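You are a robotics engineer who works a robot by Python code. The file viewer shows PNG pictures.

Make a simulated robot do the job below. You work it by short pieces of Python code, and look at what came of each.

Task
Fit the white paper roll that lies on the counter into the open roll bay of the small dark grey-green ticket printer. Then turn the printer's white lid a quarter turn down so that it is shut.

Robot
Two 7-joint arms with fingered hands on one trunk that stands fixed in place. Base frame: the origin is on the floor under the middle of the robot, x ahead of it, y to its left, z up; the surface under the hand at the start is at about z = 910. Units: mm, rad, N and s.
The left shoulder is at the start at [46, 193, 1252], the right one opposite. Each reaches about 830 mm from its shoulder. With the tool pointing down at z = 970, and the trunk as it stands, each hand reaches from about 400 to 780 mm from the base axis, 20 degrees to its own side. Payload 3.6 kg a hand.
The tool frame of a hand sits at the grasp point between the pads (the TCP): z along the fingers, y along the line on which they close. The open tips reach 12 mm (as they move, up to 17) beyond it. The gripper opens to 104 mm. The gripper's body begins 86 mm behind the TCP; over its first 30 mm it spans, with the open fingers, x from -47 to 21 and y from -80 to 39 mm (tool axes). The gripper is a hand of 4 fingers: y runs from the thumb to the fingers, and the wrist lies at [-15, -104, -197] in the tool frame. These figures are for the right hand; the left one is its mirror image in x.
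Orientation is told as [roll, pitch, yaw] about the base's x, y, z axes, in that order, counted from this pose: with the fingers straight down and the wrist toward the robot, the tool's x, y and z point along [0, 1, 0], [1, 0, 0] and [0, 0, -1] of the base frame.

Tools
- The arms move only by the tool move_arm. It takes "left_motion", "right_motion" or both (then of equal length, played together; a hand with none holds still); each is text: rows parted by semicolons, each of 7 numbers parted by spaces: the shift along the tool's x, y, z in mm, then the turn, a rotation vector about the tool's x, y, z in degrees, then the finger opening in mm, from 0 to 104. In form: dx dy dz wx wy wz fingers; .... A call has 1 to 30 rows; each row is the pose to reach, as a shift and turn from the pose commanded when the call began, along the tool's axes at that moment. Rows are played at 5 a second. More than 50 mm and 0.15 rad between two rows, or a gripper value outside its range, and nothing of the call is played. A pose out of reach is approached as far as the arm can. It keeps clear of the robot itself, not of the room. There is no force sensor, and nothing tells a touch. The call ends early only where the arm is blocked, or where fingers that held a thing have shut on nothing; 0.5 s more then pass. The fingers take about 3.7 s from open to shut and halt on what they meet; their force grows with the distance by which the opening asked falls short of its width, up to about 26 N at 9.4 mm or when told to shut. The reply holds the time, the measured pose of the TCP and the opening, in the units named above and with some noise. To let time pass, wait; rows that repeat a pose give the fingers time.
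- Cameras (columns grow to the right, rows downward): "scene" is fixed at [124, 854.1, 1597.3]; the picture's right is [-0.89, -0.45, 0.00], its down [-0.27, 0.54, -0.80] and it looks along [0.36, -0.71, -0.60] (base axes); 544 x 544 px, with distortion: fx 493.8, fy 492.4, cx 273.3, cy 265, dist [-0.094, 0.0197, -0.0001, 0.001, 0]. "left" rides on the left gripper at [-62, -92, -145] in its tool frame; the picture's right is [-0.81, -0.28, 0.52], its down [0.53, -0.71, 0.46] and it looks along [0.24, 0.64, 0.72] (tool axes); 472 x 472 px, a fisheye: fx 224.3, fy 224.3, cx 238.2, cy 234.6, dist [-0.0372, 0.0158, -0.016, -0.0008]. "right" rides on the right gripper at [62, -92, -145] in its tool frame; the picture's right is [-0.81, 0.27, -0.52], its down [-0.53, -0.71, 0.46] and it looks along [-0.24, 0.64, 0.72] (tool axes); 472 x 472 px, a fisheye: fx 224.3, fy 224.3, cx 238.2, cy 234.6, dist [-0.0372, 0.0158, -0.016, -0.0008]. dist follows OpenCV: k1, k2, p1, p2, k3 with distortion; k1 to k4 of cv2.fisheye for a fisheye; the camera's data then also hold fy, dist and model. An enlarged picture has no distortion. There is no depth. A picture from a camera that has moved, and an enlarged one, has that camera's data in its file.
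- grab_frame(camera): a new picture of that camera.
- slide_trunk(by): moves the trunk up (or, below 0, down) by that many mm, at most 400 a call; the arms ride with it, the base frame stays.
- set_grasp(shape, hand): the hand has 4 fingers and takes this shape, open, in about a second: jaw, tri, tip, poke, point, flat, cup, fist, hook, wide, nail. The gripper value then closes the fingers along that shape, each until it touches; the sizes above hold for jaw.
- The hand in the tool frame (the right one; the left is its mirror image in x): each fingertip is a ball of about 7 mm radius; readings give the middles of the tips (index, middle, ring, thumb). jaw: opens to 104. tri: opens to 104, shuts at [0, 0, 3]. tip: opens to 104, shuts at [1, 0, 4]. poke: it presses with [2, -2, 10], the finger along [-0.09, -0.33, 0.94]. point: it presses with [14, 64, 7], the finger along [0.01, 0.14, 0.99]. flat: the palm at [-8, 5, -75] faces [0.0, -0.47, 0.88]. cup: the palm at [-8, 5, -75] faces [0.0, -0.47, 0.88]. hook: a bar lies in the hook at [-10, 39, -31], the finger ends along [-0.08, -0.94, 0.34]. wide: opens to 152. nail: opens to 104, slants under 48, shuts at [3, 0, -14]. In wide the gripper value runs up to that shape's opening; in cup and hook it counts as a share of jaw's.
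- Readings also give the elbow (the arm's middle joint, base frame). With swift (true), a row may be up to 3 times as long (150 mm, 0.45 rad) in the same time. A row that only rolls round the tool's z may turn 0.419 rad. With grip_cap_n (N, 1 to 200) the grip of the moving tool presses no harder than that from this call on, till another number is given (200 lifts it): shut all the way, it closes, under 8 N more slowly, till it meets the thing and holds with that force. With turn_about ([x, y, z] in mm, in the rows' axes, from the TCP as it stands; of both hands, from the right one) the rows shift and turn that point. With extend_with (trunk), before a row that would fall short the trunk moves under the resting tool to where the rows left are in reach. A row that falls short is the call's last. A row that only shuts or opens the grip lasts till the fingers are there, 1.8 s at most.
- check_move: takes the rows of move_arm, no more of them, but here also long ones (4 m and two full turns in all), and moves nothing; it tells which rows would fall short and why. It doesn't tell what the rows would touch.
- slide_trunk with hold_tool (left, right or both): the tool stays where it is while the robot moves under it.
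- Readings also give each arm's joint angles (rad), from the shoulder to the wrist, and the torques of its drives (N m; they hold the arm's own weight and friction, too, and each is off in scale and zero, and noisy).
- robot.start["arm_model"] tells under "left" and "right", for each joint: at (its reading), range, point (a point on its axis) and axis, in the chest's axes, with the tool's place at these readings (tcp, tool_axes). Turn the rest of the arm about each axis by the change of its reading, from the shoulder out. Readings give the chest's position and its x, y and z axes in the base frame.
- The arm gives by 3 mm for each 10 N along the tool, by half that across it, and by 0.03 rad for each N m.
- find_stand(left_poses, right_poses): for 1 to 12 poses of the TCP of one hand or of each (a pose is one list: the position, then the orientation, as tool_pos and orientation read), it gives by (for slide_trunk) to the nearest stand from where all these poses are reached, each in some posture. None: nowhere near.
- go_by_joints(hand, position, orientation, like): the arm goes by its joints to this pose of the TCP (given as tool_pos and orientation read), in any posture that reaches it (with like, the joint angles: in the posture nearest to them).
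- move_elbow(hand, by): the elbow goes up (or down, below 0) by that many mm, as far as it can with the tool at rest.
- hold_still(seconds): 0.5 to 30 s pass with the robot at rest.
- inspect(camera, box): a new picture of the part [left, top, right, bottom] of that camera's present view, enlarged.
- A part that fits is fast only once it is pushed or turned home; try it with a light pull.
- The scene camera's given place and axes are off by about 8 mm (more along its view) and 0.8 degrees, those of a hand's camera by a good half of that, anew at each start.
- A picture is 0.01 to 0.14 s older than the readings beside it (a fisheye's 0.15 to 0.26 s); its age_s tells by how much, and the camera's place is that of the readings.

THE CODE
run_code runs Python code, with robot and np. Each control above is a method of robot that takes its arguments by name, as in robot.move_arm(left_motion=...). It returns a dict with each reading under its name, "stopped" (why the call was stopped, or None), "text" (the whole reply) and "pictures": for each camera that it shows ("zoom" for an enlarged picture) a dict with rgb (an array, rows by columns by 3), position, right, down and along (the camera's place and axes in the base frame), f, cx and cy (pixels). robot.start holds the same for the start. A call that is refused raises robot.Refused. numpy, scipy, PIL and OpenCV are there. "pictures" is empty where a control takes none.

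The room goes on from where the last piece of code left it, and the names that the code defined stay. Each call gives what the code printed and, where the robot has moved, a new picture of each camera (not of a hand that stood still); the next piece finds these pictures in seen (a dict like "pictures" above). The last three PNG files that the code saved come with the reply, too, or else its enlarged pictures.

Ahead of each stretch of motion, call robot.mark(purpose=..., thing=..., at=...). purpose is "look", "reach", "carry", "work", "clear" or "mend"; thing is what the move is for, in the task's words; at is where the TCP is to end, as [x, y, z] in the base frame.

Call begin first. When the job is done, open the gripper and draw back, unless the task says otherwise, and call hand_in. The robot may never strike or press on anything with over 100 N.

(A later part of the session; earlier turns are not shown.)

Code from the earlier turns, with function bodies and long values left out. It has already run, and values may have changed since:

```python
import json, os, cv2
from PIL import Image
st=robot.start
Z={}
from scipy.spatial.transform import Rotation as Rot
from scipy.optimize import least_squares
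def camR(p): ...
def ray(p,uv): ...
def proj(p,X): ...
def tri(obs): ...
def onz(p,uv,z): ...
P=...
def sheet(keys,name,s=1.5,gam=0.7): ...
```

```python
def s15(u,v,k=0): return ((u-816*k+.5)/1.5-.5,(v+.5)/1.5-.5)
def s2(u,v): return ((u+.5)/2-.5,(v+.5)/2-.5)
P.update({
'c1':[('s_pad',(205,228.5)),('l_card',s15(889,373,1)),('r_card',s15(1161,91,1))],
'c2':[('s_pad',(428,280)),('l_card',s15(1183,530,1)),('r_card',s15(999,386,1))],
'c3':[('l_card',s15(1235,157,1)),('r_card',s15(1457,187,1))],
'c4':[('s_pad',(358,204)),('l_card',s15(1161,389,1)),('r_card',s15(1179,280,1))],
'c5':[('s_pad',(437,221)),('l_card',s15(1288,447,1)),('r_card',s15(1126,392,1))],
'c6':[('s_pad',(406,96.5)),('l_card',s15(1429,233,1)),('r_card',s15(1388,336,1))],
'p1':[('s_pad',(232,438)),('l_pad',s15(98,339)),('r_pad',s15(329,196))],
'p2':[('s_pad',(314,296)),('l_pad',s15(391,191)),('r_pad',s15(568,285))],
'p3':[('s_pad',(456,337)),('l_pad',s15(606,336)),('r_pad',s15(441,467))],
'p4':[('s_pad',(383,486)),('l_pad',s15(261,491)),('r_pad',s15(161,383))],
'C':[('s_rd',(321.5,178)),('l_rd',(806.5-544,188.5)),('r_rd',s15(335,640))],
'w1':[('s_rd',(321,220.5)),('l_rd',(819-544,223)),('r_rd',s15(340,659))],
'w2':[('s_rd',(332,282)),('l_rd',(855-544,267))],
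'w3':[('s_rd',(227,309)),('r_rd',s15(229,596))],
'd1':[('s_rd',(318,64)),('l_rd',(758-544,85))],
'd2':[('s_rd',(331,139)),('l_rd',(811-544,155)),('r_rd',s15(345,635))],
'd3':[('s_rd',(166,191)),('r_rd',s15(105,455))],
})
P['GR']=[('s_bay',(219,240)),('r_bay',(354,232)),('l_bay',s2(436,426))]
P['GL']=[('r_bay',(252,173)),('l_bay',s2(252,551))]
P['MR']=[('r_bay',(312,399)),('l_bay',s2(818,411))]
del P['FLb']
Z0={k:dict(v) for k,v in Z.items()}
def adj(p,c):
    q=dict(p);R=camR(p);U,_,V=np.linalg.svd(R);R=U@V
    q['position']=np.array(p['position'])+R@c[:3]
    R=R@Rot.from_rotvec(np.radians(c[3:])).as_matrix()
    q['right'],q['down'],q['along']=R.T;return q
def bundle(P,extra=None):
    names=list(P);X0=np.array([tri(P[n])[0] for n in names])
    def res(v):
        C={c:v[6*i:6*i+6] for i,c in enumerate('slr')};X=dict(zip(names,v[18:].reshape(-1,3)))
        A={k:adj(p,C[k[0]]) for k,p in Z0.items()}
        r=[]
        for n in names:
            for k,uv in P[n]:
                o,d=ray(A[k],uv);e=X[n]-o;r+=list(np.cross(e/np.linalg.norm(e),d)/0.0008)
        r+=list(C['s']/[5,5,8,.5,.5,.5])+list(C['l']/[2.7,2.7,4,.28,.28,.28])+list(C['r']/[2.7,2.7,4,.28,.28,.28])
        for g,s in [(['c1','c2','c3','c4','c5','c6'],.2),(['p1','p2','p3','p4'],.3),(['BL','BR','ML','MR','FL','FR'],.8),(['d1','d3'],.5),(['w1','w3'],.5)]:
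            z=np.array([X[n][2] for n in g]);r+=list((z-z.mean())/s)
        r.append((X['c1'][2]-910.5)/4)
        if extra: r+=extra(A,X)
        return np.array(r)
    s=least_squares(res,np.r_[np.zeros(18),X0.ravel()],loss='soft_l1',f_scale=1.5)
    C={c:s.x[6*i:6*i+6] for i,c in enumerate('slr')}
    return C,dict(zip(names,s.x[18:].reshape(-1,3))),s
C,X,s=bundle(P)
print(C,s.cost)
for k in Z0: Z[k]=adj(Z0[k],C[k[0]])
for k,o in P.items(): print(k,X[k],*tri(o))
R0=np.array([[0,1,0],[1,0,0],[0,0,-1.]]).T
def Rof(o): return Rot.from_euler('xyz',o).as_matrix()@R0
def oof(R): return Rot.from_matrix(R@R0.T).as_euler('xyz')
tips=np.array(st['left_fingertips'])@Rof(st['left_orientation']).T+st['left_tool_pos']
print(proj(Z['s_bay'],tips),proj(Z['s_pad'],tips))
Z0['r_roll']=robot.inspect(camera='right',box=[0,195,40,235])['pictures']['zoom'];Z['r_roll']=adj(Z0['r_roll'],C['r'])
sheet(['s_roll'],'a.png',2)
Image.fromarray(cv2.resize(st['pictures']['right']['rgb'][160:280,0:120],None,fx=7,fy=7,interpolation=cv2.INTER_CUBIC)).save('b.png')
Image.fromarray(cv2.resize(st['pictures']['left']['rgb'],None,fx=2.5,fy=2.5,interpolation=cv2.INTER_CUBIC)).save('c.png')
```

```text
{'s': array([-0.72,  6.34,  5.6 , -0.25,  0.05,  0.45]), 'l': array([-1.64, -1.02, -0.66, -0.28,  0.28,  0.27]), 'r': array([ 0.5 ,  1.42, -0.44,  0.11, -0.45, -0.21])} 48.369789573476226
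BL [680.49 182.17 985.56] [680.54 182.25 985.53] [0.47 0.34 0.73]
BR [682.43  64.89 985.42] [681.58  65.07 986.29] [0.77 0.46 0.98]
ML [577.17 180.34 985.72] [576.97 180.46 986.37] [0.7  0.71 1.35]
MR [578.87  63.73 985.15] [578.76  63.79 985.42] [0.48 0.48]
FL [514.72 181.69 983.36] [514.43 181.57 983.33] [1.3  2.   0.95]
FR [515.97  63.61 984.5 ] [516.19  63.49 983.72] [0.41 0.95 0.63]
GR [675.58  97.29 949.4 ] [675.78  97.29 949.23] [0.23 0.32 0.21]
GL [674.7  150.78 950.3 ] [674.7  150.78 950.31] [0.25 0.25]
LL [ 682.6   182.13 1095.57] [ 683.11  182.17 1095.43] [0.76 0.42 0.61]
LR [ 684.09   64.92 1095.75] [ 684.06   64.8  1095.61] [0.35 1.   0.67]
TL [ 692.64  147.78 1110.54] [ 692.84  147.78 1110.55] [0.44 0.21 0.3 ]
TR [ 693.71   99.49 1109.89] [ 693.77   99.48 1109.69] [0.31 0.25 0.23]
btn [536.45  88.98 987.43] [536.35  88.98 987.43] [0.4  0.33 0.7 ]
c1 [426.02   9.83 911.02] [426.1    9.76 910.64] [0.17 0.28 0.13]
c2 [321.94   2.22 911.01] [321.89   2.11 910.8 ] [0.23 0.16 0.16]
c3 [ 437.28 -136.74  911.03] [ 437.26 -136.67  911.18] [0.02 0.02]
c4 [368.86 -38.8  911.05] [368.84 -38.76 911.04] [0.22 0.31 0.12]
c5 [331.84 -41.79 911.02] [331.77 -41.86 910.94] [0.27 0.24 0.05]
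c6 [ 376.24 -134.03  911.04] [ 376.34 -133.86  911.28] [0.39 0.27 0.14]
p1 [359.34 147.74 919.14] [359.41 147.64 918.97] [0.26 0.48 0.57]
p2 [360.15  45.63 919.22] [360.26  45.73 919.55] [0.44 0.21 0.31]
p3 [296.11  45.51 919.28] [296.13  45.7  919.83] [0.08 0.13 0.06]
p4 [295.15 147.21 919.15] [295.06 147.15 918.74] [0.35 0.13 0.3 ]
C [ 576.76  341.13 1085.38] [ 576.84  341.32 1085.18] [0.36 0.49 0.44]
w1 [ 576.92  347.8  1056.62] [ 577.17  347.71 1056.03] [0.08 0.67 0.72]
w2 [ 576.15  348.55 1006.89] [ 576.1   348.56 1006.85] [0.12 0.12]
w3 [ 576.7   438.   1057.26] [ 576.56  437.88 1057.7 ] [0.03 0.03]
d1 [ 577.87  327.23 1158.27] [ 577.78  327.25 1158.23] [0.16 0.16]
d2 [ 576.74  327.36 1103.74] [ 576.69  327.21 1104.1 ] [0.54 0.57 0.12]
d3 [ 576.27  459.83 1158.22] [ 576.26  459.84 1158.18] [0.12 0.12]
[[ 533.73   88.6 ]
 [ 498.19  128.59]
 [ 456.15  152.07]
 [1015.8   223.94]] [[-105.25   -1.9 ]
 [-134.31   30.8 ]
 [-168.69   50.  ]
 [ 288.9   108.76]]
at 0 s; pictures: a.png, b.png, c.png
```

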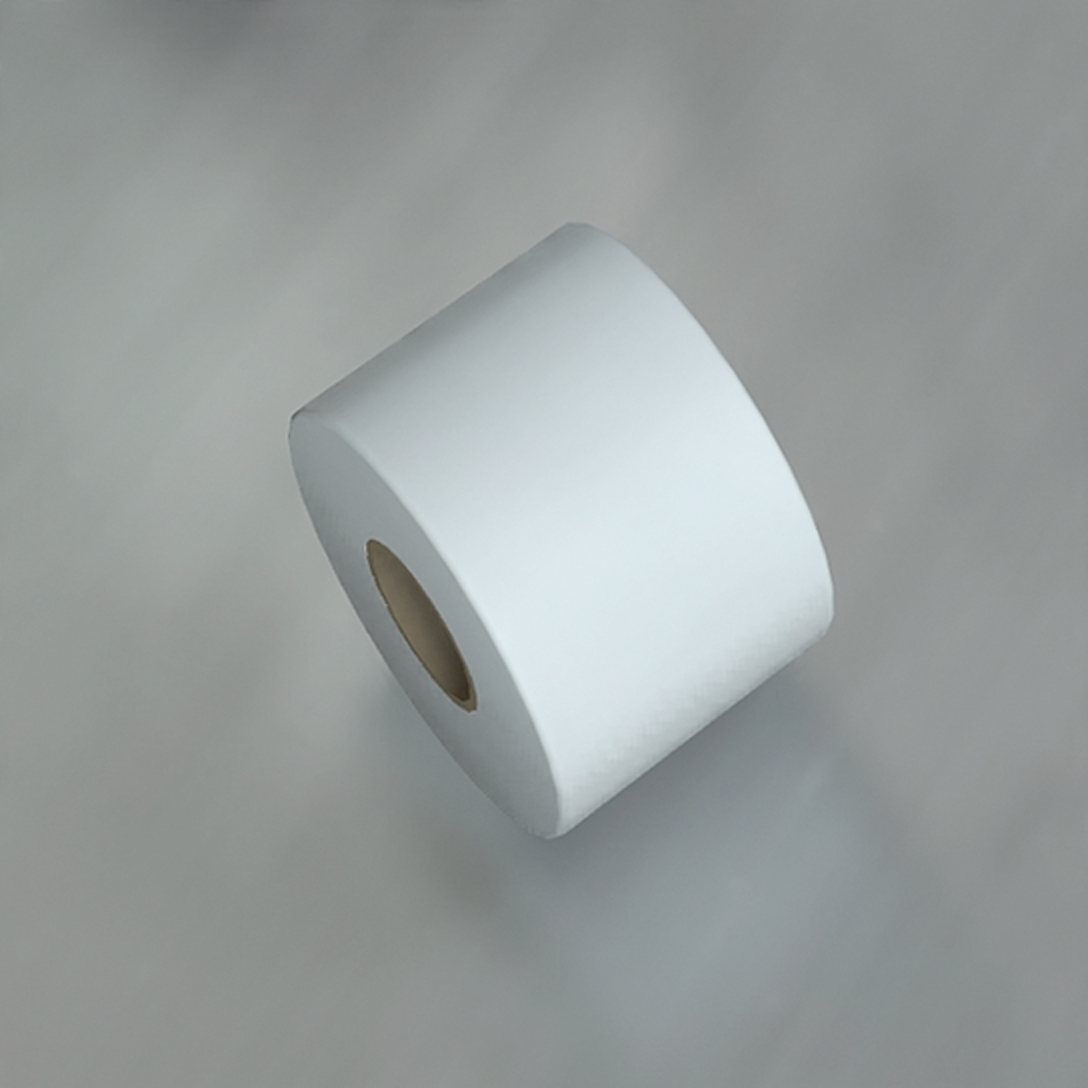

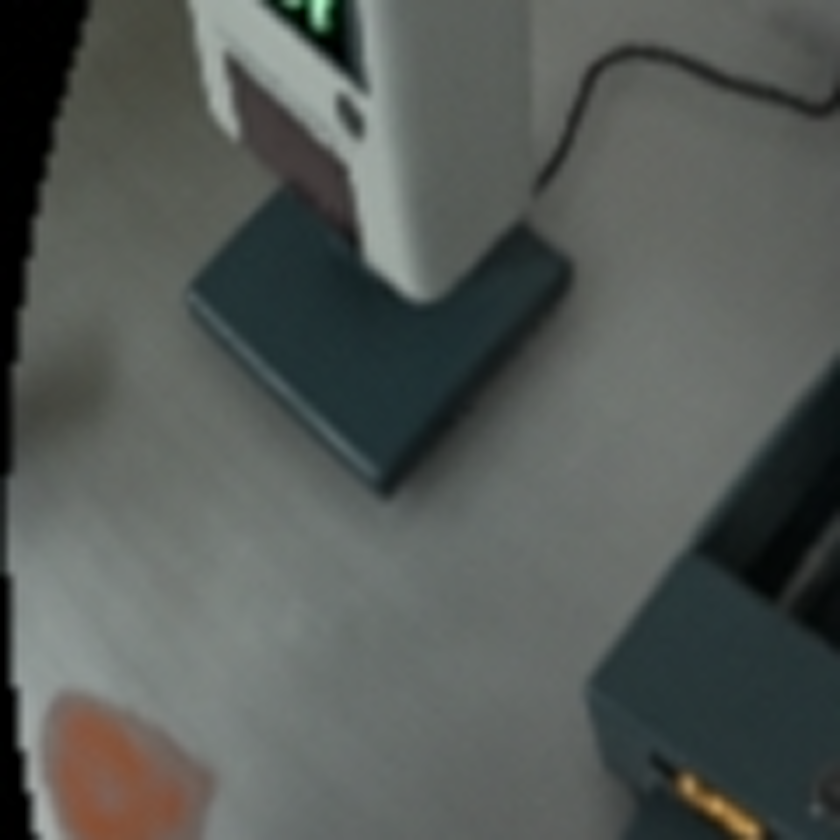

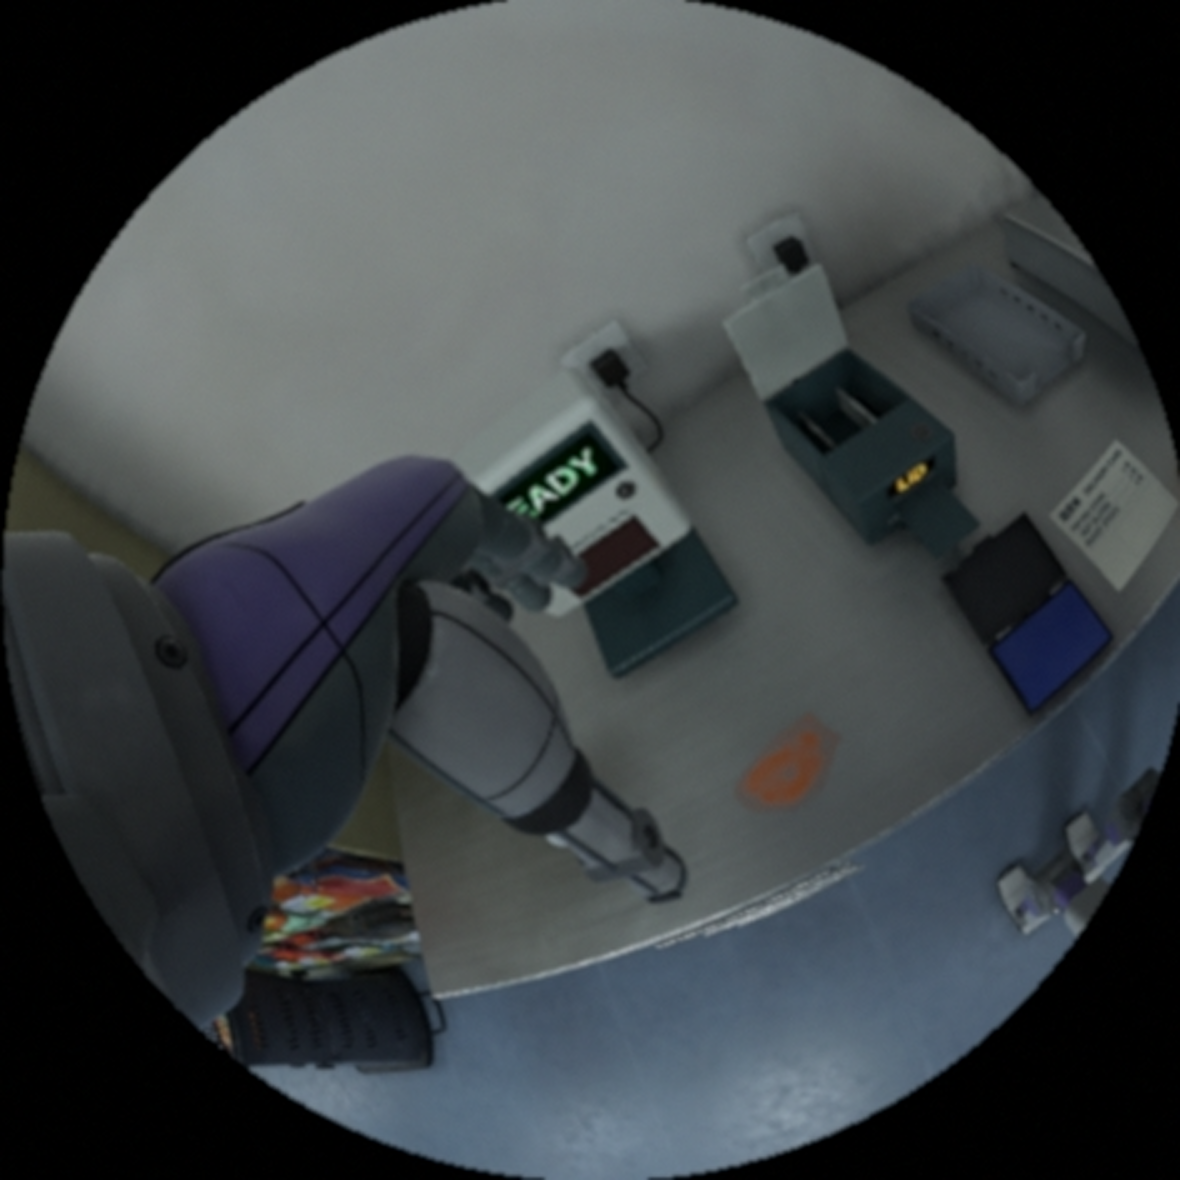

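```python
def ex(A,X):
    r=[]
    for k,uv,i in [('s_bay',(458,170),2),('s_bay',(502,149),1),('s_pad',(294,128),3)]:
        o,d=ray(A[k],uv); r+=list(np.cross(tips[i]-o,d)/1.8)
    return r
C,X,s=bundle(P,ex)
print(C,s.cost)
for k in Z0: Z[k]=adj(Z0[k],C[k[0]])
for k in ['BL','BR','ML','MR','FL','GR','GL','LL','LR','TL','TR','c1','btn']: print(k,X[k])
zc=X['c1'][2]-.3
near=[s2(*a) for a in [(289,435),(297,490),(324,560),(370,645),(420,720),(475,787),(525,828),(560,805),(549,742),(519,672),(470,585),(420,515),(372,460),(330,424)]]
far=[s2(*a) for a in [(600,230),(650,272),(700,333),(750,407),(795,487),(823,552),(833,600)]]
side=[s2(*a) for a in [(340,379),(440,311),(540,241),(600,806),(700,731),(790,664)]]
def rollres(v):
    x,y,a,r,w=v;c=np.array([x,y,zc+r]);ax=np.array([-np.sin(a),np.cos(a),0]);out=[]
    for pts,sg in((near,1),(far,-1)):
        for uv in pts:
            t=np.linspace(0,2*np.pi,2000)[:,None]
            circ=c+sg*ax*(w/2-.3)+(r-.3)*(np.cos(t)*np.cross(ax,[0,0,1])+np.sin(t)*np.array([0,0,1]))
            q=proj(Z['s_roll'],circ).astype(np.float32)
            out.append(cv2.pointPolygonTest(q,uv,True)*.28)
    for uv in side:
        o,d=ray(Z['s_roll'],uv);n=np.cross(d,ax);n/=np.linalg.norm(n);out.append(abs(n@(c-o))-r)
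    return out
f=least_squares(rollres,[418,533,-.2,33,44],diff_step=1e-3);print(f.x,np.degrees(f.x[2]),f.fun)
def onplane(p,uv,ax,val):
    o,d=ray(p,uv);return o+d*(val-o[ax])/d[ax]
print('floor',onplane(Z['l_bay'],s2(446,513),1,X['GR'][1]+1.5),onplane(Z['s_bay'],(222,308),1,X['GR'][1]+1.5))
zg=X['GR'][2]
for uv in [(249,171),(257,175),(129,300),(138,305),(351,230),(359,234),(246,363),(255,368)]: print('guide',onz(Z['r_bay'],uv,zg))
zt=X['BL'][2]
for uv in [(208,99),(424,226),(52,257),(301,391)]: print('inner',onz(Z['r_bay'],uv,zt))
print('wall',onz(Z['l_pr'],(300,92),zc),onz(Z['l_pr'],(20,300),zc))
print('plug',tri([('l_pr',(124,122)),('s_pr',(38,50))]))
```

```text
{'s': array([-1.24,  2.21,  8.66, -0.28,  0.04,  0.5 ]), 'l': array([-1.8 , -4.  , -1.07, -0.21,  0.26,  0.3 ]), 'r': array([ 1.85,  0.45, -0.85,  0.15, -0.38, -0.14])} 50.145192629280814
BL [681.06 180.83 989.25]
BR [682.91  64.   989.07]
ML [578.09 179.09 989.38]
MR [579.69  62.95 988.79]
FL [515.87 180.48 986.99]
GR [676.15  96.29 953.2 ]
GL [675.3  149.57 954.14]
LL [ 682.98  180.79 1098.89]
LR [ 684.42   64.03 1099.01]
TL [ 692.95  146.57 1113.79]
TR [ 693.99   98.46 1113.13]
c1 [427.5    9.39 914.74]
btn [537.45  88.13 991.03]
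[417.51 538.95  -0.37  30.71  41.16] -21.36878513984583 [ 0.32 -0.11 -0.35 -0.38 -0.33 -0.23  0.21  0.73 -0.18 -0.39 -0.5  -0.33 -0.14  0.02 -0.36 -0.12  0.21  0.34  0.16 -0.14 -0.19  0.06 -0.18 -0.21 -0.23 -0.01
  0.24]
floor [677.66  97.79 921.7 ] [677.56  97.79 921.74]
guide [675.71 151.26 953.2 ]
guide [676.02 147.36 953.2 ]
guide [592.99 151.05 953.2 ]
guide [592.94 146.96 953.2 ]
guide [676.02  97.93 953.2 ]
guide [676.34  93.82 953.2 ]
guide [593.11  97.18 953.2 ]
guide [593.06  92.88 953.2 ]
inner [676.92 176.47 989.25]
inner [677.7   68.4  989.25]
inner [579.52 174.5  989.25]
inner [579.82  68.21 989.25]
wall [ 844.9  -198.42  914.44] [836.55 194.08 914.44]
plug (array([ 817.63,   21.36, 1042.22]), array([1.33, 1.33]))
at 0 s; pictures: none, as the robot has not moved
```

```python
from scipy.spatial.transform import Slerp
def Rt(yaw,tilt=0,pitch=0):
    return Rot.from_euler('z',yaw,degrees=True).as_matrix()@R0@Rot.from_euler('y',tilt,degrees=True).as_matrix()@Rot.from_euler('x',pitch,degrees=True).as_matrix()
print(Rt(-90,15))
cmd={'p':np.array(st['left_tool_pos']),'R':Rof(st['left_orientation']),'g':104}
def rows(poses,c=None):
    c=c or cmd;out=[]
    for p,R,g in poses:
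        d=c['R'].T@(np.array(p)-c['p']);w=np.degrees(Rot.from_matrix(c['R'].T@R).as_rotvec())
        out.append(' '.join('%.2f'%a for a in [*d,*w,g]))
    return '; '.join(out)
for tilt in (0,10,20):
    pk=([415,539,966],Rt(-111.4,tilt),75);pl=([622,122,974],Rt(-90,tilt),40)
    seq=[([415,539,1080],Rt(-111.4,tilt),75),pk,([415,500,1060],Rt(-108,tilt),40),([450,200,1080],Rt(-90,tilt),40),([622,122,1070],Rt(-90,tilt),40),pl]
    r=robot.check_move(left_motion=rows(seq));print(tilt,r['text'])
    print(robot.find_stand(left_poses=[[*map(float,a[0]),*map(float,oof(a[1]))] for a in (pk,pl)])['text'])
```

```text
[[ 0.97  0.    0.26]
 [ 0.   -1.    0.  ]
 [ 0.26  0.   -0.97]]
0 left hand would fall short: row 1, 2, 5, 6 (row 1: joint 5, 6 at its end (1 is at the shoulder); short by 8.0 mm and 0.052 rad; another posture of the arm reaches the last pose; with extend_with the robot looks for a place from which the rows are in reach)
left fingertips at the last pose, as now bent (base frame): [[617.0, 66.0, 972.0], [634.0, 65.0, 971.0], [651.0, 64.0, 975.0], [622.0, 183.0, 973.0]]
by: None
10 every row is in reach
left fingertips at the last pose, as now bent (base frame): [[617.0, 66.0, 971.0], [634.0, 65.0, 973.0], [650.0, 64.0, 980.0], [623.0, 183.0, 973.0]]
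by: None
20 every row is in reach
left fingertips at the last pose, as now bent (base frame): [[618.0, 66.0, 970.0], [634.0, 65.0, 975.0], [649.0, 64.0, 985.0], [623.0, 183.0, 973.0]]
by: -100.0
at 0 s; pictures: scene
```

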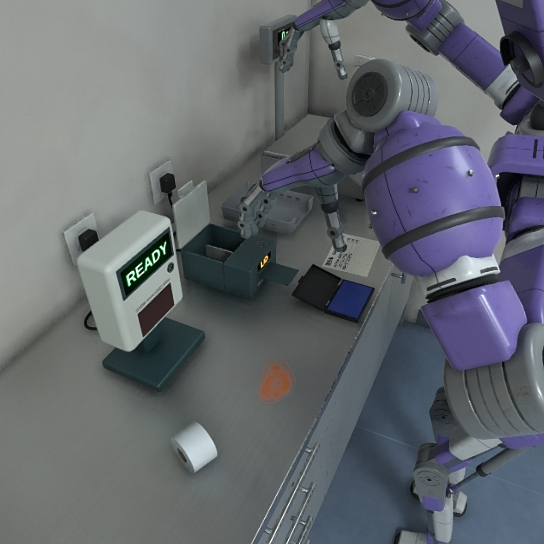

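```python
am=st['arm_model']['left'];CH=np.array(st['chest axes']).T;CP=np.array(st['chest position'])
def fk(q,am=am):
    R=np.eye(3);t=np.zeros(3);pts=[]
    for i in range(7):
        p=np.array(am['point'][i]);pts.append(R@p+t)
        Ri=Rot.from_rotvec(np.array(am['axis'][i])*(q[i]-am['at'][i])).as_matrix()
        t=R@(p-Ri@p)+t;R=R@Ri
    return CH@(R@am['tcp']+t)+CP,CH@R@np.array(am['tool_axes']).T,np.array(pts)@CH.T+CP
print(fk(am['at']))
print(fk(st['arm_model']['right']['at'],st['arm_model']['right'])[2])
lo,hi=np.array(am['range']).T
def ik(p,R,q0,ez=None):
    def r(q):
        a,B,pts=fk(q)
        return np.r_[a-p,300*Rot.from_matrix(B.T@R).as_rotvec(),(q-q0)*.3 if ez is None else [(pts[3][2]-ez)*.03]]
    s=least_squares(r,np.clip(q0,lo+.011,hi-.011),bounds=(lo+.01,hi-.01));return s.x,np.linalg.norm(s.fun[:6])
for tilt in (10,15,20,25):
  for nm,p,R in (('pre',[405,539,1040],Rt(-111.4,tilt)),('pick',[415,539,966],Rt(-111.4,tilt)),('over',[622,122,1070],Rt(-90,tilt)),('place',[622,122,974],Rt(-90,tilt))):
    for ez in (None,1200,1300):
        q,e=ik(np.array(p),R,np.array(am['at']),ez);pts=fk(q)[2]
        print(tilt,nm,q,round(e,1),'elbow',pts[3].round(),'wrist',pts[5].round())
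print(onplane(Z['s_rd'],(323,45),0,582),onplane(Z['s_rd'],(135,185),0,582),onplane(Z['s_rd'],(355,262),0,582))
```

```text
(array([ 341.46,  357.73, 1236.29]), array([[ 0.,  1.,  0.],
       [ 1., -0.,  0.],
       [ 0.,  0., -1.]]), array([[  46.39,  124.4 , 1251.17],
       [  46.41,  192.4 , 1251.17],
       [  45.44,  285.6 , 1242.62],
       [  63.49,  505.19, 1243.5 ],
       [ 127.19,  479.38, 1311.43],
       [ 237.05,  372.75, 1433.62],
       [ 270.16,  372.74, 1389.67]]))
[[  46.35 -124.8  1251.17]
 [  46.33 -192.8  1251.17]
 [ 125.02 -229.72 1285.75]
 [ 314.16 -291.07 1380.75]
 [ 351.95 -220.78 1435.2 ]
 [ 379.56  -49.69 1526.42]
 [ 412.7   -49.69 1482.56]]
10 pre [-1.1   1.98  1.2   0.62  2.33 -1.89 -2.5 ] 0.0 elbow [ 196.  467. 1260.] wrist [ 425.  643. 1237.]
10 pre [-1.14  1.98  1.29  0.62  2.28 -1.9  -2.49] 0.0 elbow [ 195.  468. 1257.] wrist [ 425.  643. 1237.]
10 pre [-0.83  2.11  0.38  0.62  2.85 -1.79 -2.67] 0.0 elbow [ 212.  455. 1292.] wrist [ 425.  643. 1237.]
10 pick [-1.14  2.13  0.59  0.51  2.85 -1.72 -2.73] 5.4 elbow [ 227.  448. 1243.] wrist [ 431.  639. 1165.]
10 pick [-1.14  2.13  0.59  0.51  2.85 -1.72 -2.73] 5.4 elbow [ 227.  448. 1243.] wrist [ 431.  639. 1165.]
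10 pick [-1.14  2.13  0.59  0.51  2.85 -1.72 -2.73] 5.4 elbow [ 227.  448. 1243.] wrist [ 431.  639. 1165.]
10 over [-1.14  2.56  1.44  1.08  2.22 -1.1  -1.28] 11.3 elbow [ 322.  341. 1273.] wrist [ 589.  231. 1266.]
10 over [-1.14  2.56  1.44  1.08  2.22 -1.1  -1.28] 11.3 elbow [ 322.  341. 1273.] wrist [ 589.  231. 1266.]
10 over [-1.14  2.56  1.44  1.08  2.22 -1.1  -1.28] 11.3 elbow [ 322.  341. 1273.] wrist [ 589.  231. 1266.]
10 place [-1.14  2.56  1.11  1.15  2.47 -0.82 -1.47] 24.6 elbow [ 321.  343. 1263.] wrist [ 575.  236. 1175.]
10 place [-1.14  2.56  1.11  1.15  2.47 -0.82 -1.47] 24.6 elbow [ 321.  343. 1263.] wrist [ 575.  236. 1175.]
10 place [-1.14  2.56  1.11  1.15  2.47 -0.82 -1.47] 24.6 elbow [ 321.  343. 1263.] wrist [ 575.  236. 1175.]
15 pre [-1.06  1.92  1.15  0.7   2.39 -1.83 -2.54] 0.0 elbow [ 179.  476. 1262.] wrist [ 409.  650. 1234.]
15 pre [-1.14  1.91  1.31  0.7   2.31 -1.86 -2.51] 0.0 elbow [ 178.  477. 1256.] wrist [ 409.  650. 1234.]
15 pre [-0.76  2.05  0.37  0.7   2.85 -1.74 -2.7 ] 0.0 elbow [ 195.  464. 1296.] wrist [ 409.  650. 1234.]
15 pick [-1.14  2.08  0.65  0.55  2.85 -1.69 -2.78] 2.7 elbow [ 216.  456. 1243.] wrist [ 417.  647. 1162.]
15 pick [-1.14  2.08  0.65  0.55  2.85 -1.69 -2.78] 2.7 elbow [ 216.  456. 1243.] wrist [ 417.  647. 1162.]
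15 pick [-1.14  2.08  0.65  0.55  2.85 -1.69 -2.78] 2.7 elbow [ 216.  456. 1243.] wrist [ 417.  647. 1162.]
15 over [-1.14  2.55  1.44  1.11  2.18 -1.04 -1.29] 0.0 elbow [ 320.  343. 1272.] wrist [ 585.  226. 1264.]
15 over [-1.14  2.55  1.44  1.11  2.18 -1.04 -1.3 ] 0.0 elbow [ 320.  343. 1272.] wrist [ 585.  226. 1264.]
15 over [-1.09  2.56  1.34  1.11  2.27 -1.   -1.33] 0.1 elbow [ 320.  341. 1284.] wrist [ 585.  226. 1264.]
15 place [-1.14  2.56  1.1   1.17  2.46 -0.75 -1.51] 12.7 elbow [ 321.  343. 1263.] wrist [ 571.  231. 1171.]
15 place [-1.14  2.56  1.1   1.17  2.46 -0.75 -1.51] 12.7 elbow [ 321.  343. 1263.] wrist [ 571.  231. 1171.]
15 place [-1.14  2.56  1.1   1.17  2.46 -0.75 -1.51] 12.7 elbow [ 321.  343. 1263.] wrist [ 571.  231. 1171.]
20 pre [-1.02  1.87  1.11  0.76  2.44 -1.78 -2.58] 0.0 elbow [ 163.  483. 1263.] wrist [ 393.  656. 1231.]
20 pre [-1.14  1.86  1.31  0.76  2.36 -1.81 -2.55] 0.0 elbow [ 162.  484. 1254.] wrist [ 393.  656. 1231.]
20 pre [-0.71  1.99  0.37  0.76  2.85 -1.7  -2.74] 0.0 elbow [ 179.  473. 1297.] wrist [ 393.  656. 1231.]
20 pick [-1.14  2.03  0.7   0.59  2.85 -1.66 -2.83] 1.1 elbow [ 203.  464. 1243.] wrist [ 403.  655. 1157.]
20 pick [-1.14  2.03  0.7   0.59  2.85 -1.66 -2.83] 1.1 elbow [ 203.  464. 1243.] wrist [ 403.  655. 1157.]
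20 pick [-1.14  2.03  0.7   0.59  2.85 -1.66 -2.83] 1.1 elbow [ 203.  464. 1243.] wrist [ 403.  655. 1157.]
20 over [-1.14  2.49  1.44  1.23  2.12 -0.94 -1.28] 0.0 elbow [ 311.  359. 1272.] wrist [ 569.  226. 1261.]
20 over [-1.14  2.49  1.44  1.23  2.12 -0.94 -1.28] 0.0 elbow [ 311.  359. 1272.] wrist [ 569.  226. 1261.]
20 over [-1.01  2.52  1.2   1.23  2.34 -0.85 -1.37] 0.0 elbow [ 311.  353. 1300.] wrist [ 569.  226. 1261.]
20 place [-1.14  2.56  1.09  1.2   2.45 -0.67 -1.54] 1.4 elbow [ 321.  343. 1263.] wrist [ 567.  227. 1165.]
20 place [-1.14  2.56  1.09  1.2   2.45 -0.67 -1.54] 1.4 elbow [ 321.  343. 1263.] wrist [ 567.  227. 1165.]
20 place [-1.14  2.56  1.09  1.2   2.45 -0.67 -1.54] 1.4 elbow [ 321.  343. 1263.] wrist [ 567.  227. 1165.]
25 pre [-0.99  1.82  1.06  0.8   2.5  -1.73 -2.64] 0.0 elbow [ 149.  488. 1262.] wrist [ 378.  662. 1225.]
25 pre [-1.14  1.81  1.31  0.8   2.41 -1.76 -2.6 ] 0.0 elbow [ 147.  489. 1253.] wrist [ 378.  662. 1225.]
25 pre [-0.66  1.94  0.38  0.8   2.85 -1.66 -2.78] 0.0 elbow [ 164.  480. 1294.] wrist [ 378.  662. 1225.]
25 pick [ 1.12  1.03 -0.16  0.62  1.48 -2.   -2.63] 0.0 elbow [ 183.  458. 1155.] wrist [ 388.  662. 1151.]
25 pick [ 1.44  1.21 -1.2   0.62  2.2  -1.76 -2.7 ] 0.0 elbow [ 173.  475. 1200.] wrist [ 388.  662. 1151.]
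25 pick [ 1.98  1.16 -2.38  0.62  2.85 -1.64 -2.88] 0.1 elbow [ 189.  471. 1241.] wrist [ 388.  662. 1151.]
25 over [-1.14  2.44  1.43  1.34  2.06 -0.84 -1.26] 0.0 elbow [ 302.  372. 1271.] wrist [ 552.  226. 1255.]
25 over [-1.14  2.44  1.43  1.34  2.06 -0.84 -1.26] 0.0 elbow [ 302.  372. 1271.] wrist [ 552.  226. 1255.]
25 over [-1.    2.47  1.2   1.34  2.26 -0.74 -1.35] 0.0 elbow [ 303.  366. 1300.] wrist [ 552.  226. 1255.]
25 place [-1.14  2.51  1.09  1.29  2.38 -0.56 -1.54] 0.0 elbow [ 314.  355. 1262.] wrist [ 552.  226. 1159.]
25 place [-1.14  2.51  1.09  1.29  2.38 -0.56 -1.54] 0.0 elbow [ 314.  355. 1262.] wrist [ 552.  226. 1159.]
25 place [-1.06  2.56  0.93  1.29  2.61 -0.51 -1.67] 0.0 elbow [ 318.  345. 1281.] wrist [ 552.  226. 1159.]
[ 582.    314.38 1166.99] [ 582.    471.07 1173.03] [ 582.    315.99 1001.37]
at 0 s; pictures: none, as the robot has not moved
```

```python
qg=np.array([1.44,1.21,-1.2,0.62,2.2,-1.76,-2.7])
for tilt in (10,15,20):
  for nm,p,R in (('pre',[405,539,1040],Rt(-111.4,tilt)),('pick',[415,539,966],Rt(-111.4,tilt)),('mid',[440,350,1070],Rt(-100,tilt)),('mid2',[480,170,1070],Rt(-90,tilt)),('over',[622,122,1070],Rt(-90,tilt)),('place',[622,122,974],Rt(-90,tilt))):
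    for ez in (1150,1220):
        q,e=ik(np.array(p),R,qg,ez);pts=fk(q)[2]
        print(tilt,nm,q,round(e,1),'elbow',pts[3].round(),'wrist',pts[5].round())
```

```text
10 pre [ 1.74  1.17 -1.29  0.63  1.98 -2.   -2.43] 0.1 elbow [ 194.  468. 1235.] wrist [ 425.  643. 1237.]
10 pre [ 1.74  1.17 -1.29  0.63  1.98 -2.   -2.43] 0.0 elbow [ 195.  468. 1235.] wrist [ 425.  643. 1237.]
10 pick [ 1.52  0.96 -0.78  0.33  1.52 -2.   -2.63] 0.2 elbow [ 234.  437. 1196.] wrist [ 435.  643. 1163.]
10 pick [ 1.86  0.95 -2.43  0.31  2.85 -1.83 -2.76] 0.0 elbow [ 241.  436. 1219.] wrist [ 435.  643. 1163.]
10 mid [ 1.07  1.06 -0.28  1.53  1.81 -1.83 -1.44] 0.0 elbow [ 174.  460. 1150.] wrist [ 439.  456. 1267.]
10 mid [ 1.48  1.28 -0.98  1.53  2.09 -1.56 -1.55] 0.0 elbow [ 155.  485. 1220.] wrist [ 439.  456. 1267.]
10 mid2 [ 1.32  0.87 -0.7   1.78  1.66 -1.47 -0.88] 0.0 elbow [ 238.  419. 1150.] wrist [ 461.  274. 1267.]
10 mid2 [ 1.69  1.02 -1.23  1.78  1.88 -1.2  -0.93] 0.0 elbow [ 231.  444. 1220.] wrist [ 461.  274. 1267.]
10 over [ 1.48  0.19 -0.25  0.98  0.99 -1.78 -1.29] 0.0 elbow [ 338.  245. 1150.] wrist [ 603.  226. 1267.]
10 over [ 1.76  0.5  -1.17  0.98  1.8  -1.35 -1.21] 0.0 elbow [ 332.  318. 1220.] wrist [ 603.  226. 1267.]
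10 place [ 1.5   0.42 -0.91  0.93  1.54 -1.34 -1.32] 0.0 elbow [ 323.  299. 1150.] wrist [ 603.  226. 1171.]
10 place [ 1.81  0.5  -1.68  0.93  2.2  -1.04 -1.42] 0.0 elbow [ 332.  317. 1220.] wrist [ 603.  226. 1171.]
15 pre [ 1.56  1.2  -0.97  0.7   1.9  -2.   -2.42] 0.1 elbow [ 178.  475. 1221.] wrist [ 409.  649. 1234.]
15 pre [ 1.56  1.2  -0.98  0.7   1.9  -2.   -2.42] 0.0 elbow [ 179.  475. 1221.] wrist [ 409.  650. 1234.]
15 pick [ 1.36  1.02 -0.54  0.48  1.51 -2.   -2.59] 0.1 elbow [ 210.  450. 1180.] wrist [ 419.  650. 1160.]
15 pick [ 1.77  1.1  -1.86  0.48  2.44 -1.78 -2.69] 0.0 elbow [ 211.  457. 1220.] wrist [ 419.  650. 1160.]
15 mid [ 0.97  1.1  -0.22  1.6   1.84 -1.74 -1.49] 0.0 elbow [ 156.  468. 1150.] wrist [ 422.  459. 1264.]
15 mid [ 1.39  1.34 -0.9   1.6   2.1  -1.47 -1.6 ] 0.0 elbow [ 138.  491. 1220.] wrist [ 422.  459. 1264.]
15 mid2 [ 1.29  0.91 -0.69  1.86  1.62 -1.39 -0.89] 0.0 elbow [ 226.  428. 1150.] wrist [ 443.  274. 1264.]
15 mid2 [ 1.67  1.06 -1.23  1.86  1.83 -1.12 -0.94] 0.0 elbow [ 219.  452. 1220.] wrist [ 443.  274. 1264.]
15 over [ 1.48  0.36 -0.53  1.11  1.26 -1.59 -1.21] 0.0 elbow [ 327.  289. 1150.] wrist [ 585.  226. 1264.]
15 over [ 1.76  0.57 -1.23  1.11  1.81 -1.24 -1.2 ] 0.0 elbow [ 322.  338. 1220.] wrist [ 585.  226. 1264.]
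15 place [ 1.49  0.51 -1.01  1.07  1.6  -1.21 -1.3 ] 0.0 elbow [ 313.  322. 1150.] wrist [ 585.  226. 1168.]
15 place [ 1.81  0.57 -1.67  1.07  2.14 -0.93 -1.4 ] 0.0 elbow [ 323.  337. 1220.] wrist [ 585.  226. 1168.]
20 pre [ 1.37  1.22 -0.68  0.76  1.86 -2.   -2.43] 0.1 elbow [ 165.  479. 1207.] wrist [ 393.  656. 1231.]
20 pre [ 1.51  1.26 -0.97  0.76  2.   -1.94 -2.46] 0.0 elbow [ 162.  482. 1220.] wrist [ 393.  656. 1231.]
20 pick [ 1.23  1.03 -0.33  0.57  1.49 -2.   -2.6 ] 0.0 elbow [ 195.  455. 1167.] wrist [ 403.  656. 1157.]
20 pick [ 1.74  1.17 -1.78  0.57  2.44 -1.73 -2.72] 0.0 elbow [ 192.  468. 1220.] wrist [ 403.  656. 1157.]
20 mid [ 0.86  1.14 -0.14  1.66  1.86 -1.65 -1.54] 0.0 elbow [ 138.  474. 1150.] wrist [ 406.  462. 1261.]
20 mid [ 1.25  1.38 -0.78  1.66  2.11 -1.39 -1.66] 0.0 elbow [ 121.  495. 1220.] wrist [ 406.  462. 1261.]
20 mid2 [ 1.25  0.96 -0.68  1.93  1.58 -1.31 -0.91] 0.0 elbow [ 214.  437. 1150.] wrist [ 427.  274. 1261.]
20 mid2 [ 1.66  1.11 -1.23  1.93  1.77 -1.04 -0.94] 0.0 elbow [ 208.  459. 1220.] wrist [ 427.  274. 1261.]
20 over [ 1.47  0.46 -0.66  1.23  1.35 -1.45 -1.18] 0.0 elbow [ 316.  315. 1150.] wrist [ 569.  226. 1261.]
20 over [ 1.76  0.63 -1.27  1.23  1.8  -1.13 -1.18] 0.0 elbow [ 312.  355. 1220.] wrist [ 569.  226. 1261.]
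20 place [ 1.48  0.58 -1.07  1.19  1.61 -1.1  -1.28] 0.0 elbow [ 303.  341. 1150.] wrist [ 569.  226. 1165.]
20 place [ 1.8   0.63 -1.68  1.19  2.08 -0.82 -1.38] 0.0 elbow [ 314.  352. 1220.] wrist [ 569.  226. 1165.]
at 0 s; pictures: none, as the robot has not moved
```

```python
from scipy.interpolate import CubicSpline, PchipInterpolator
def path(way,step=35,ang=0.125,n=None,ease=True):
    W=[(cmd['p'],cmd['R'],cmd['g'])]+[(np.array(p,float),R,g) for p,R,g in way]
    L=[0]
    for a,b in zip(W,W[1:]): L.append(L[-1]+max(np.linalg.norm(b[0]-a[0])/step,Rot.from_matrix(a[1].T@b[1]).magnitude()/ang,1e-3))
    n=n or int(np.ceil(L[-1]))+(1 if ease else 0)
    u=np.arange(1,n+1)/n
    if ease: u=u-0.2*np.sin(2*np.pi*u)/(2*np.pi)
    u=np.clip(u*L[-1],0,L[-1])
    ps=PchipInterpolator(L,[w[0] for w in W])(u);Rs=Slerp(L,Rot.from_matrix([w[1] for w in W]))(u).as_matrix();gs=np.interp(u,L,[w[2] for w in W])
    return list(zip(ps,Rs,gs))
def show(r):
    print({k:v for k,v in r.items() if k.startswith('left') or k in('t','stopped','chest position')})
def go(poses,**kw):
    global last
    r=robot.move_arm(left_motion=rows(poses),**kw);last=r
    cmd.update(p=np.array(poses[-1][0],float),R=poses[-1][1],g=poses[-1][2])
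    show(r);print('err',np.array(r['left_tool_pos'])-cmd['p'],np.degrees(Rot.from_matrix(Rof(r['left_orientation'])@cmd['R'].T).as_rotvec()))
    if r['stopped'] or 'short' in r['text']: print(r['text'])
    return r
Rg=Rt(-111.4,18);rc=np.array([418,538.5,943.5])
pg=rc-Rg@np.array([1,0,25]);print(pg)
pre=pg+[0,0,55]-Rg[:,2]*0
ps=path([(pre+[-12,-35,70],Rt(-88,16),85),(pre,Rg,75)])
print(len(ps))
ck=robot.check_move(left_motion=rows(ps+[(pg,Rg,75),(pg+[0,-20,80],Rg,40),([470,180,1070],Rt(-90,18),40),([620,122,1060],Rt(-90,18),40),([620,122,974],Rt(-90,18),40)]))['text'];print(ck)
if ck.startswith('every row'):
    robot.mark(purpose='reach',thing='white paper roll',at=pg.round(1).tolist())
    r=robot.set_grasp(shape='tri',hand='left');show(r)
    r=go(ps)
```

```text
[409.92 541.67 966.97]
17
every row is in reach
left fingertips at the last pose, as now bent (base frame): [[616.0, 66.0, 970.0], [632.0, 65.0, 975.0], [647.0, 64.0, 984.0], [621.0, 183.0, 973.0]]
{'stopped': None, 't': 0.9, 'left_tool_pos': [340.9, 357.1, 1235.9], 'left_orientation': [0.0, 0.001, -0.002], 'left_opening': 102.1, 'left_shape': 'tri', 'left_fingertips': [[-9.2, 57.7, 3.3], [9.5, 58.3, 4.0], [24.6, -6.9, -50.3], [-0.6, -59.2, 1.1]], 'left_joint angles': [0.225, 1.478, 0.913, 2.22, 1.609, -1.731, 0.585], 'left_joint torques': [5.64, 8.41, 4.99, -1.33, -0.29, 0.74, -0.04], 'left_elbow': [63.7, 502.7, 1245.3], 'chest position': [27.4, -0.2, 1257.8]}
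{'stopped': None, 't': 4.8, 'left_tool_pos': [410.4, 542.4, 1023.0], 'left_orientation': [0.314, 0.0, -1.943], 'left_opening': 71.8, 'left_shape': 'tri', 'left_fingertips': [[-8.4, 44.2, 4.3], [8.6, 44.0, 3.0], [25.5, -6.6, -56.1], [0.5, -43.1, 3.6]], 'left_joint angles': [-0.918, 2.004, 0.618, 0.646, 2.763, -1.738, -2.721], 'left_joint torques': [13.02, 3.01, 3.61, -2.77, 0.4, -0.38, 0.04], 'left_elbow': [194.6, 470.7, 1274.0], "left joints allow a turn about the tool's z of": [0.349, -2.094], 'chest position': [27.4, -0.2, 1258.0]}
err [0.48 0.73 1.03] [0.   0.01 0.07]
at 5 s; pictures: scene, left
```

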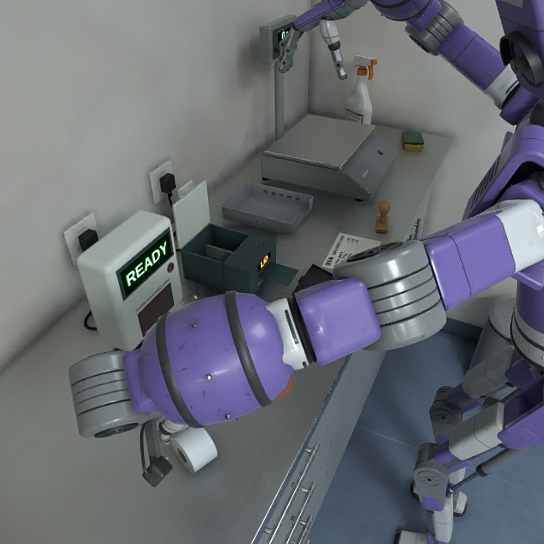

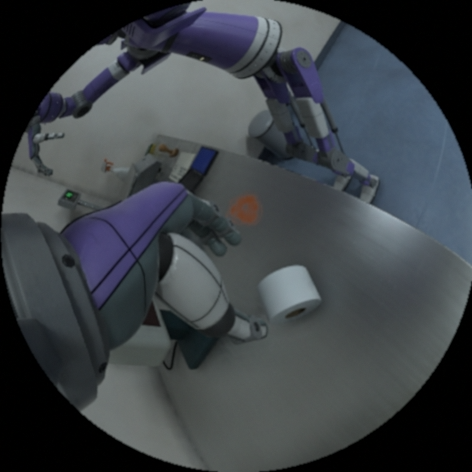

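```python
def zoom(k,box):
    cam={'s':'scene','l':'left','r':'right'}[k[0]]
    Z0[k]=robot.inspect(camera=cam,box=box)['pictures']['zoom'];Z[k]=adj(Z0[k],C[k[0]]);return Z[k]
def circles(c,ax,r,w):
    t=np.linspace(0,2*np.pi,120)[:,None];ax=np.array(ax,float);u=np.cross(ax,[0,0,1]);u/=np.linalg.norm(u);v=np.cross(u,ax)
    return [c+sg*ax*w/2+r*(np.cos(t)*u+np.sin(t)*v) for sg in (1,-1)]
def overlay(k,name,lines=(),balls=(),s=2,gam=.7):
    p=Z[k];a=(255*(p['rgb']/255.)**gam).astype(np.uint8);a=cv2.resize(a,None,fx=s,fy=s,interpolation=cv2.INTER_CUBIC)
    for L in lines:
        q=(proj(p,L)+.5)*s-.5;cv2.polylines(a,[(q*16).astype(np.int32)],False,(255,0,0),1,cv2.LINE_AA,4)
    for b in balls:
        q=(proj(p,b)[0]+.5)*s-.5;rr=7*p['f']*s/((b-p['position'])@p['along']);cv2.circle(a,tuple(int(x) for x in q),int(rr),(0,255,0),1,cv2.LINE_AA)
    Image.fromarray(a).save(name)
def tipsw(r): return np.array(r['left_fingertips'])@Rof(r['left_orientation']).T+r['left_tool_pos']
zoom('l_roll',[205,212,335,342])
x,y,a,rr,w=f.x
overlay('l_roll','a.png',circles(np.array([x,y,zc+rr]),[-np.sin(a),np.cos(a),0],rr,w),tipsw(last)[[0,1,3]])
print(robot.check_move(left_motion=rows([(pg,Rg,75),(pg+[0,-20,80],Rg,40),([470,180,1070],Rt(-90,18),40),([620,122,1060],Rt(-90,18),40),([620,122,974],Rt(-90,18),40)]))['text'])
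```

```text
every row is in reach
left fingertips at the last pose, as now bent (base frame): [[614.0, 80.0, 969.0], [630.0, 80.0, 975.0], [627.0, 131.0, 1036.0], [621.0, 167.0, 972.0]]
at 5 s; pictures: scene, a.png
```

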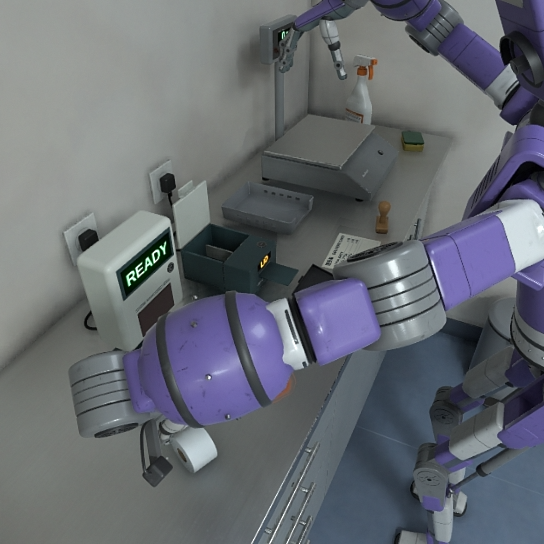

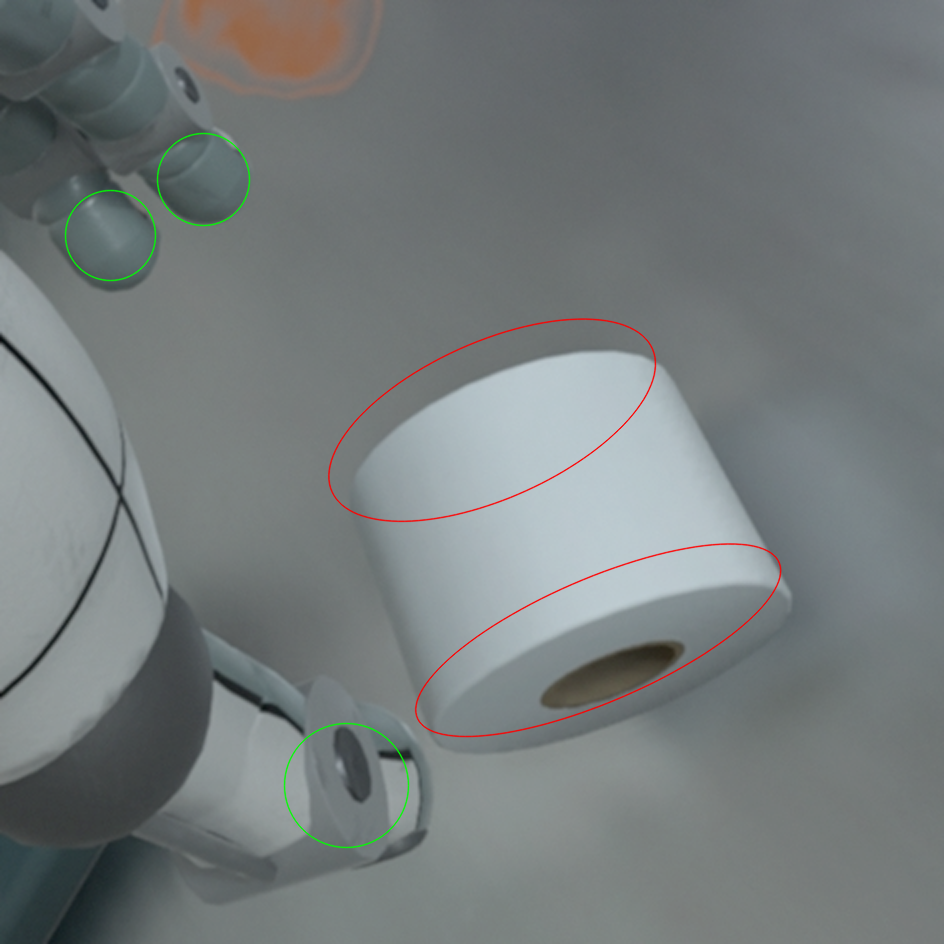

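```python
ROLL={'s_roll':(near,far,side),
'l_roll':([s2(*a) for a in [(437,722),(480,680),(550,635),(630,603),(700,585),(760,583),(790,600),(775,635),(700,685),(600,730),(520,750),(460,752)]],
 [s2(*a) for a in [(355,482),(380,447),(430,408),(500,371),(560,354),(620,351),(655,361)]],
 [s2(*a) for a in [(690,412),(740,502),(360,540),(395,640)]])}
tt=np.linspace(0,2*np.pi,240)[:,None]
def sdist(q,uv):
    a=q[:-1];b=q[1:]-a;e=np.array(uv)-a;t=np.clip((e*b).sum(1)/(b*b).sum(1),0,1);d=np.linalg.norm(e-t[:,None]*b,axis=1);i=d.argmin()
    return d[i]*np.sign(b[i,0]*e[i,1]-b[i,1]*e[i,0])
def cylres(p,obs,c,ax,r,w):
    out=[];u=np.cross(ax,[0,0,1]);u/=np.linalg.norm(u);v=np.cross(u,ax);sc=((c-p['position'])@p['along'])/p['f']
    for pts,sg in ((obs[0],1),(obs[1],-1)):
        q=proj(p,c+sg*ax*(w/2-.3)+(r-.3)*(np.cos(tt)*u+np.sin(tt)*v))
        out+=[sdist(q,uv)*sc for uv in pts]
    for uv in obs[2]:
        o,d=ray(p,uv);n=np.cross(d,ax);n/=np.linalg.norm(n);out.append(abs(n@(c-o))-r)
    return np.array(out)
def bundle2(P,extra=None):
    names=list(P);X0=np.array([tri(P[n])[0] for n in names])
    used={}
    for i,n in enumerate(names):
        for k,uv in P[n]: used.setdefault(k,[]).append((i,*uv))
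    used={k:np.array(v) for k,v in used.items()}
    def res(v):
        C={c:v[6*i:6*i+6] for i,c in enumerate('slr')};XX=v[23:].reshape(-1,3);X=dict(zip(names,XX))
        A={k:adj(p,C[k[0]]) for k,p in Z0.items()}
        r=[]
        for k,u in used.items():
            p=A[k];d=np.c_[(u[:,1]-p['cx'])/p['f'],(u[:,2]-p['cy'])/p['f'],np.ones(len(u))]@camR(p).T;d/=np.linalg.norm(d,axis=1)[:,None]
            r+=list(np.cross(XX[u[:,0].astype(int)]-p['position'],d).ravel()/.55)
        r+=list(C['s']/[5,5,8,.5,.5,.5])+list(C['l']/[2.7,2.7,4,.28,.28,.28])+list(C['r']/[2.7,2.7,4,.28,.28,.28])
        for g,s in [(['c1','c2','c3','c4','c5','c6'],.2),(['p1','p2','p3','p4'],.3),(['BL','BR','ML','MR','FL','FR'],.8),(['d1','d3'],.5),(['w1','w3'],.5)]:
            z=np.array([X[n][2] for n in g]);r+=list((z-z.mean())/s)
        r.append((X['c1'][2]-910.5)/4)
        x,y,a,rr,w=v[18:23]
        for k,o in ROLL.items(): r+=list(cylres(A[k],o,np.array([x,y,X['c1'][2]-.3+rr]),np.array([-np.sin(a),np.cos(a),0]),rr,w)/.8)
        if extra: r+=extra(A,X)
        return np.array(r)
    s=least_squares(res,np.r_[C['s'],C['l'],C['r'],f.x,X0.ravel()],loss='soft_l1',f_scale=1.5,x_scale='jac',max_nfev=40)
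    return {c:s.x[6*i:6*i+6] for i,c in enumerate('slr')},dict(zip(names,s.x[23:].reshape(-1,3))),s.x[18:23],s
C,X,rv,s=bundle2(P,ex)
print(C,s.cost,rv,np.degrees(rv[2]))
for k in Z0: Z[k]=adj(Z0[k],C[k[0]])
for k in ['BL','BR','ML','MR','GR','GL','LL','LR','TL','c1']: print(k,X[k])
zc=X['c1'][2]-.3;x,y,a,rr,w=rv
overlay('l_roll','a.png',circles(np.array([x,y,zc+rr]),[-np.sin(a),np.cos(a),0],rr,w),tipsw(last)[[0,1,3]])
```

```text
{'s': array([-2.74,  2.62,  2.75, -0.28,  0.05,  0.62]), 'l': array([-2.49, -5.21, -2.12, -0.22,  0.23,  0.4 ]), 'r': array([ 4.96, -0.06, -1.23,  0.14, -0.31, -0.08])} 50.710812674393004 [420.16 540.81  -0.39  30.74  41.63] -22.091321167668337
BL [685.34 179.66 986.86]
BR [686.47  61.67 987.14]
ML [581.47 177.97 987.41]
MR [582.77  60.84 986.55]
GR [680.42  94.32 950.39]
GL [679.63 148.12 951.27]
LL [ 687.44  179.54 1097.72]
LR [ 688.03   61.66 1097.7 ]
TL [ 697.17  144.96 1112.87]
c1 [429.26   6.88 911.14]
at 5 s; pictures: a.png
```

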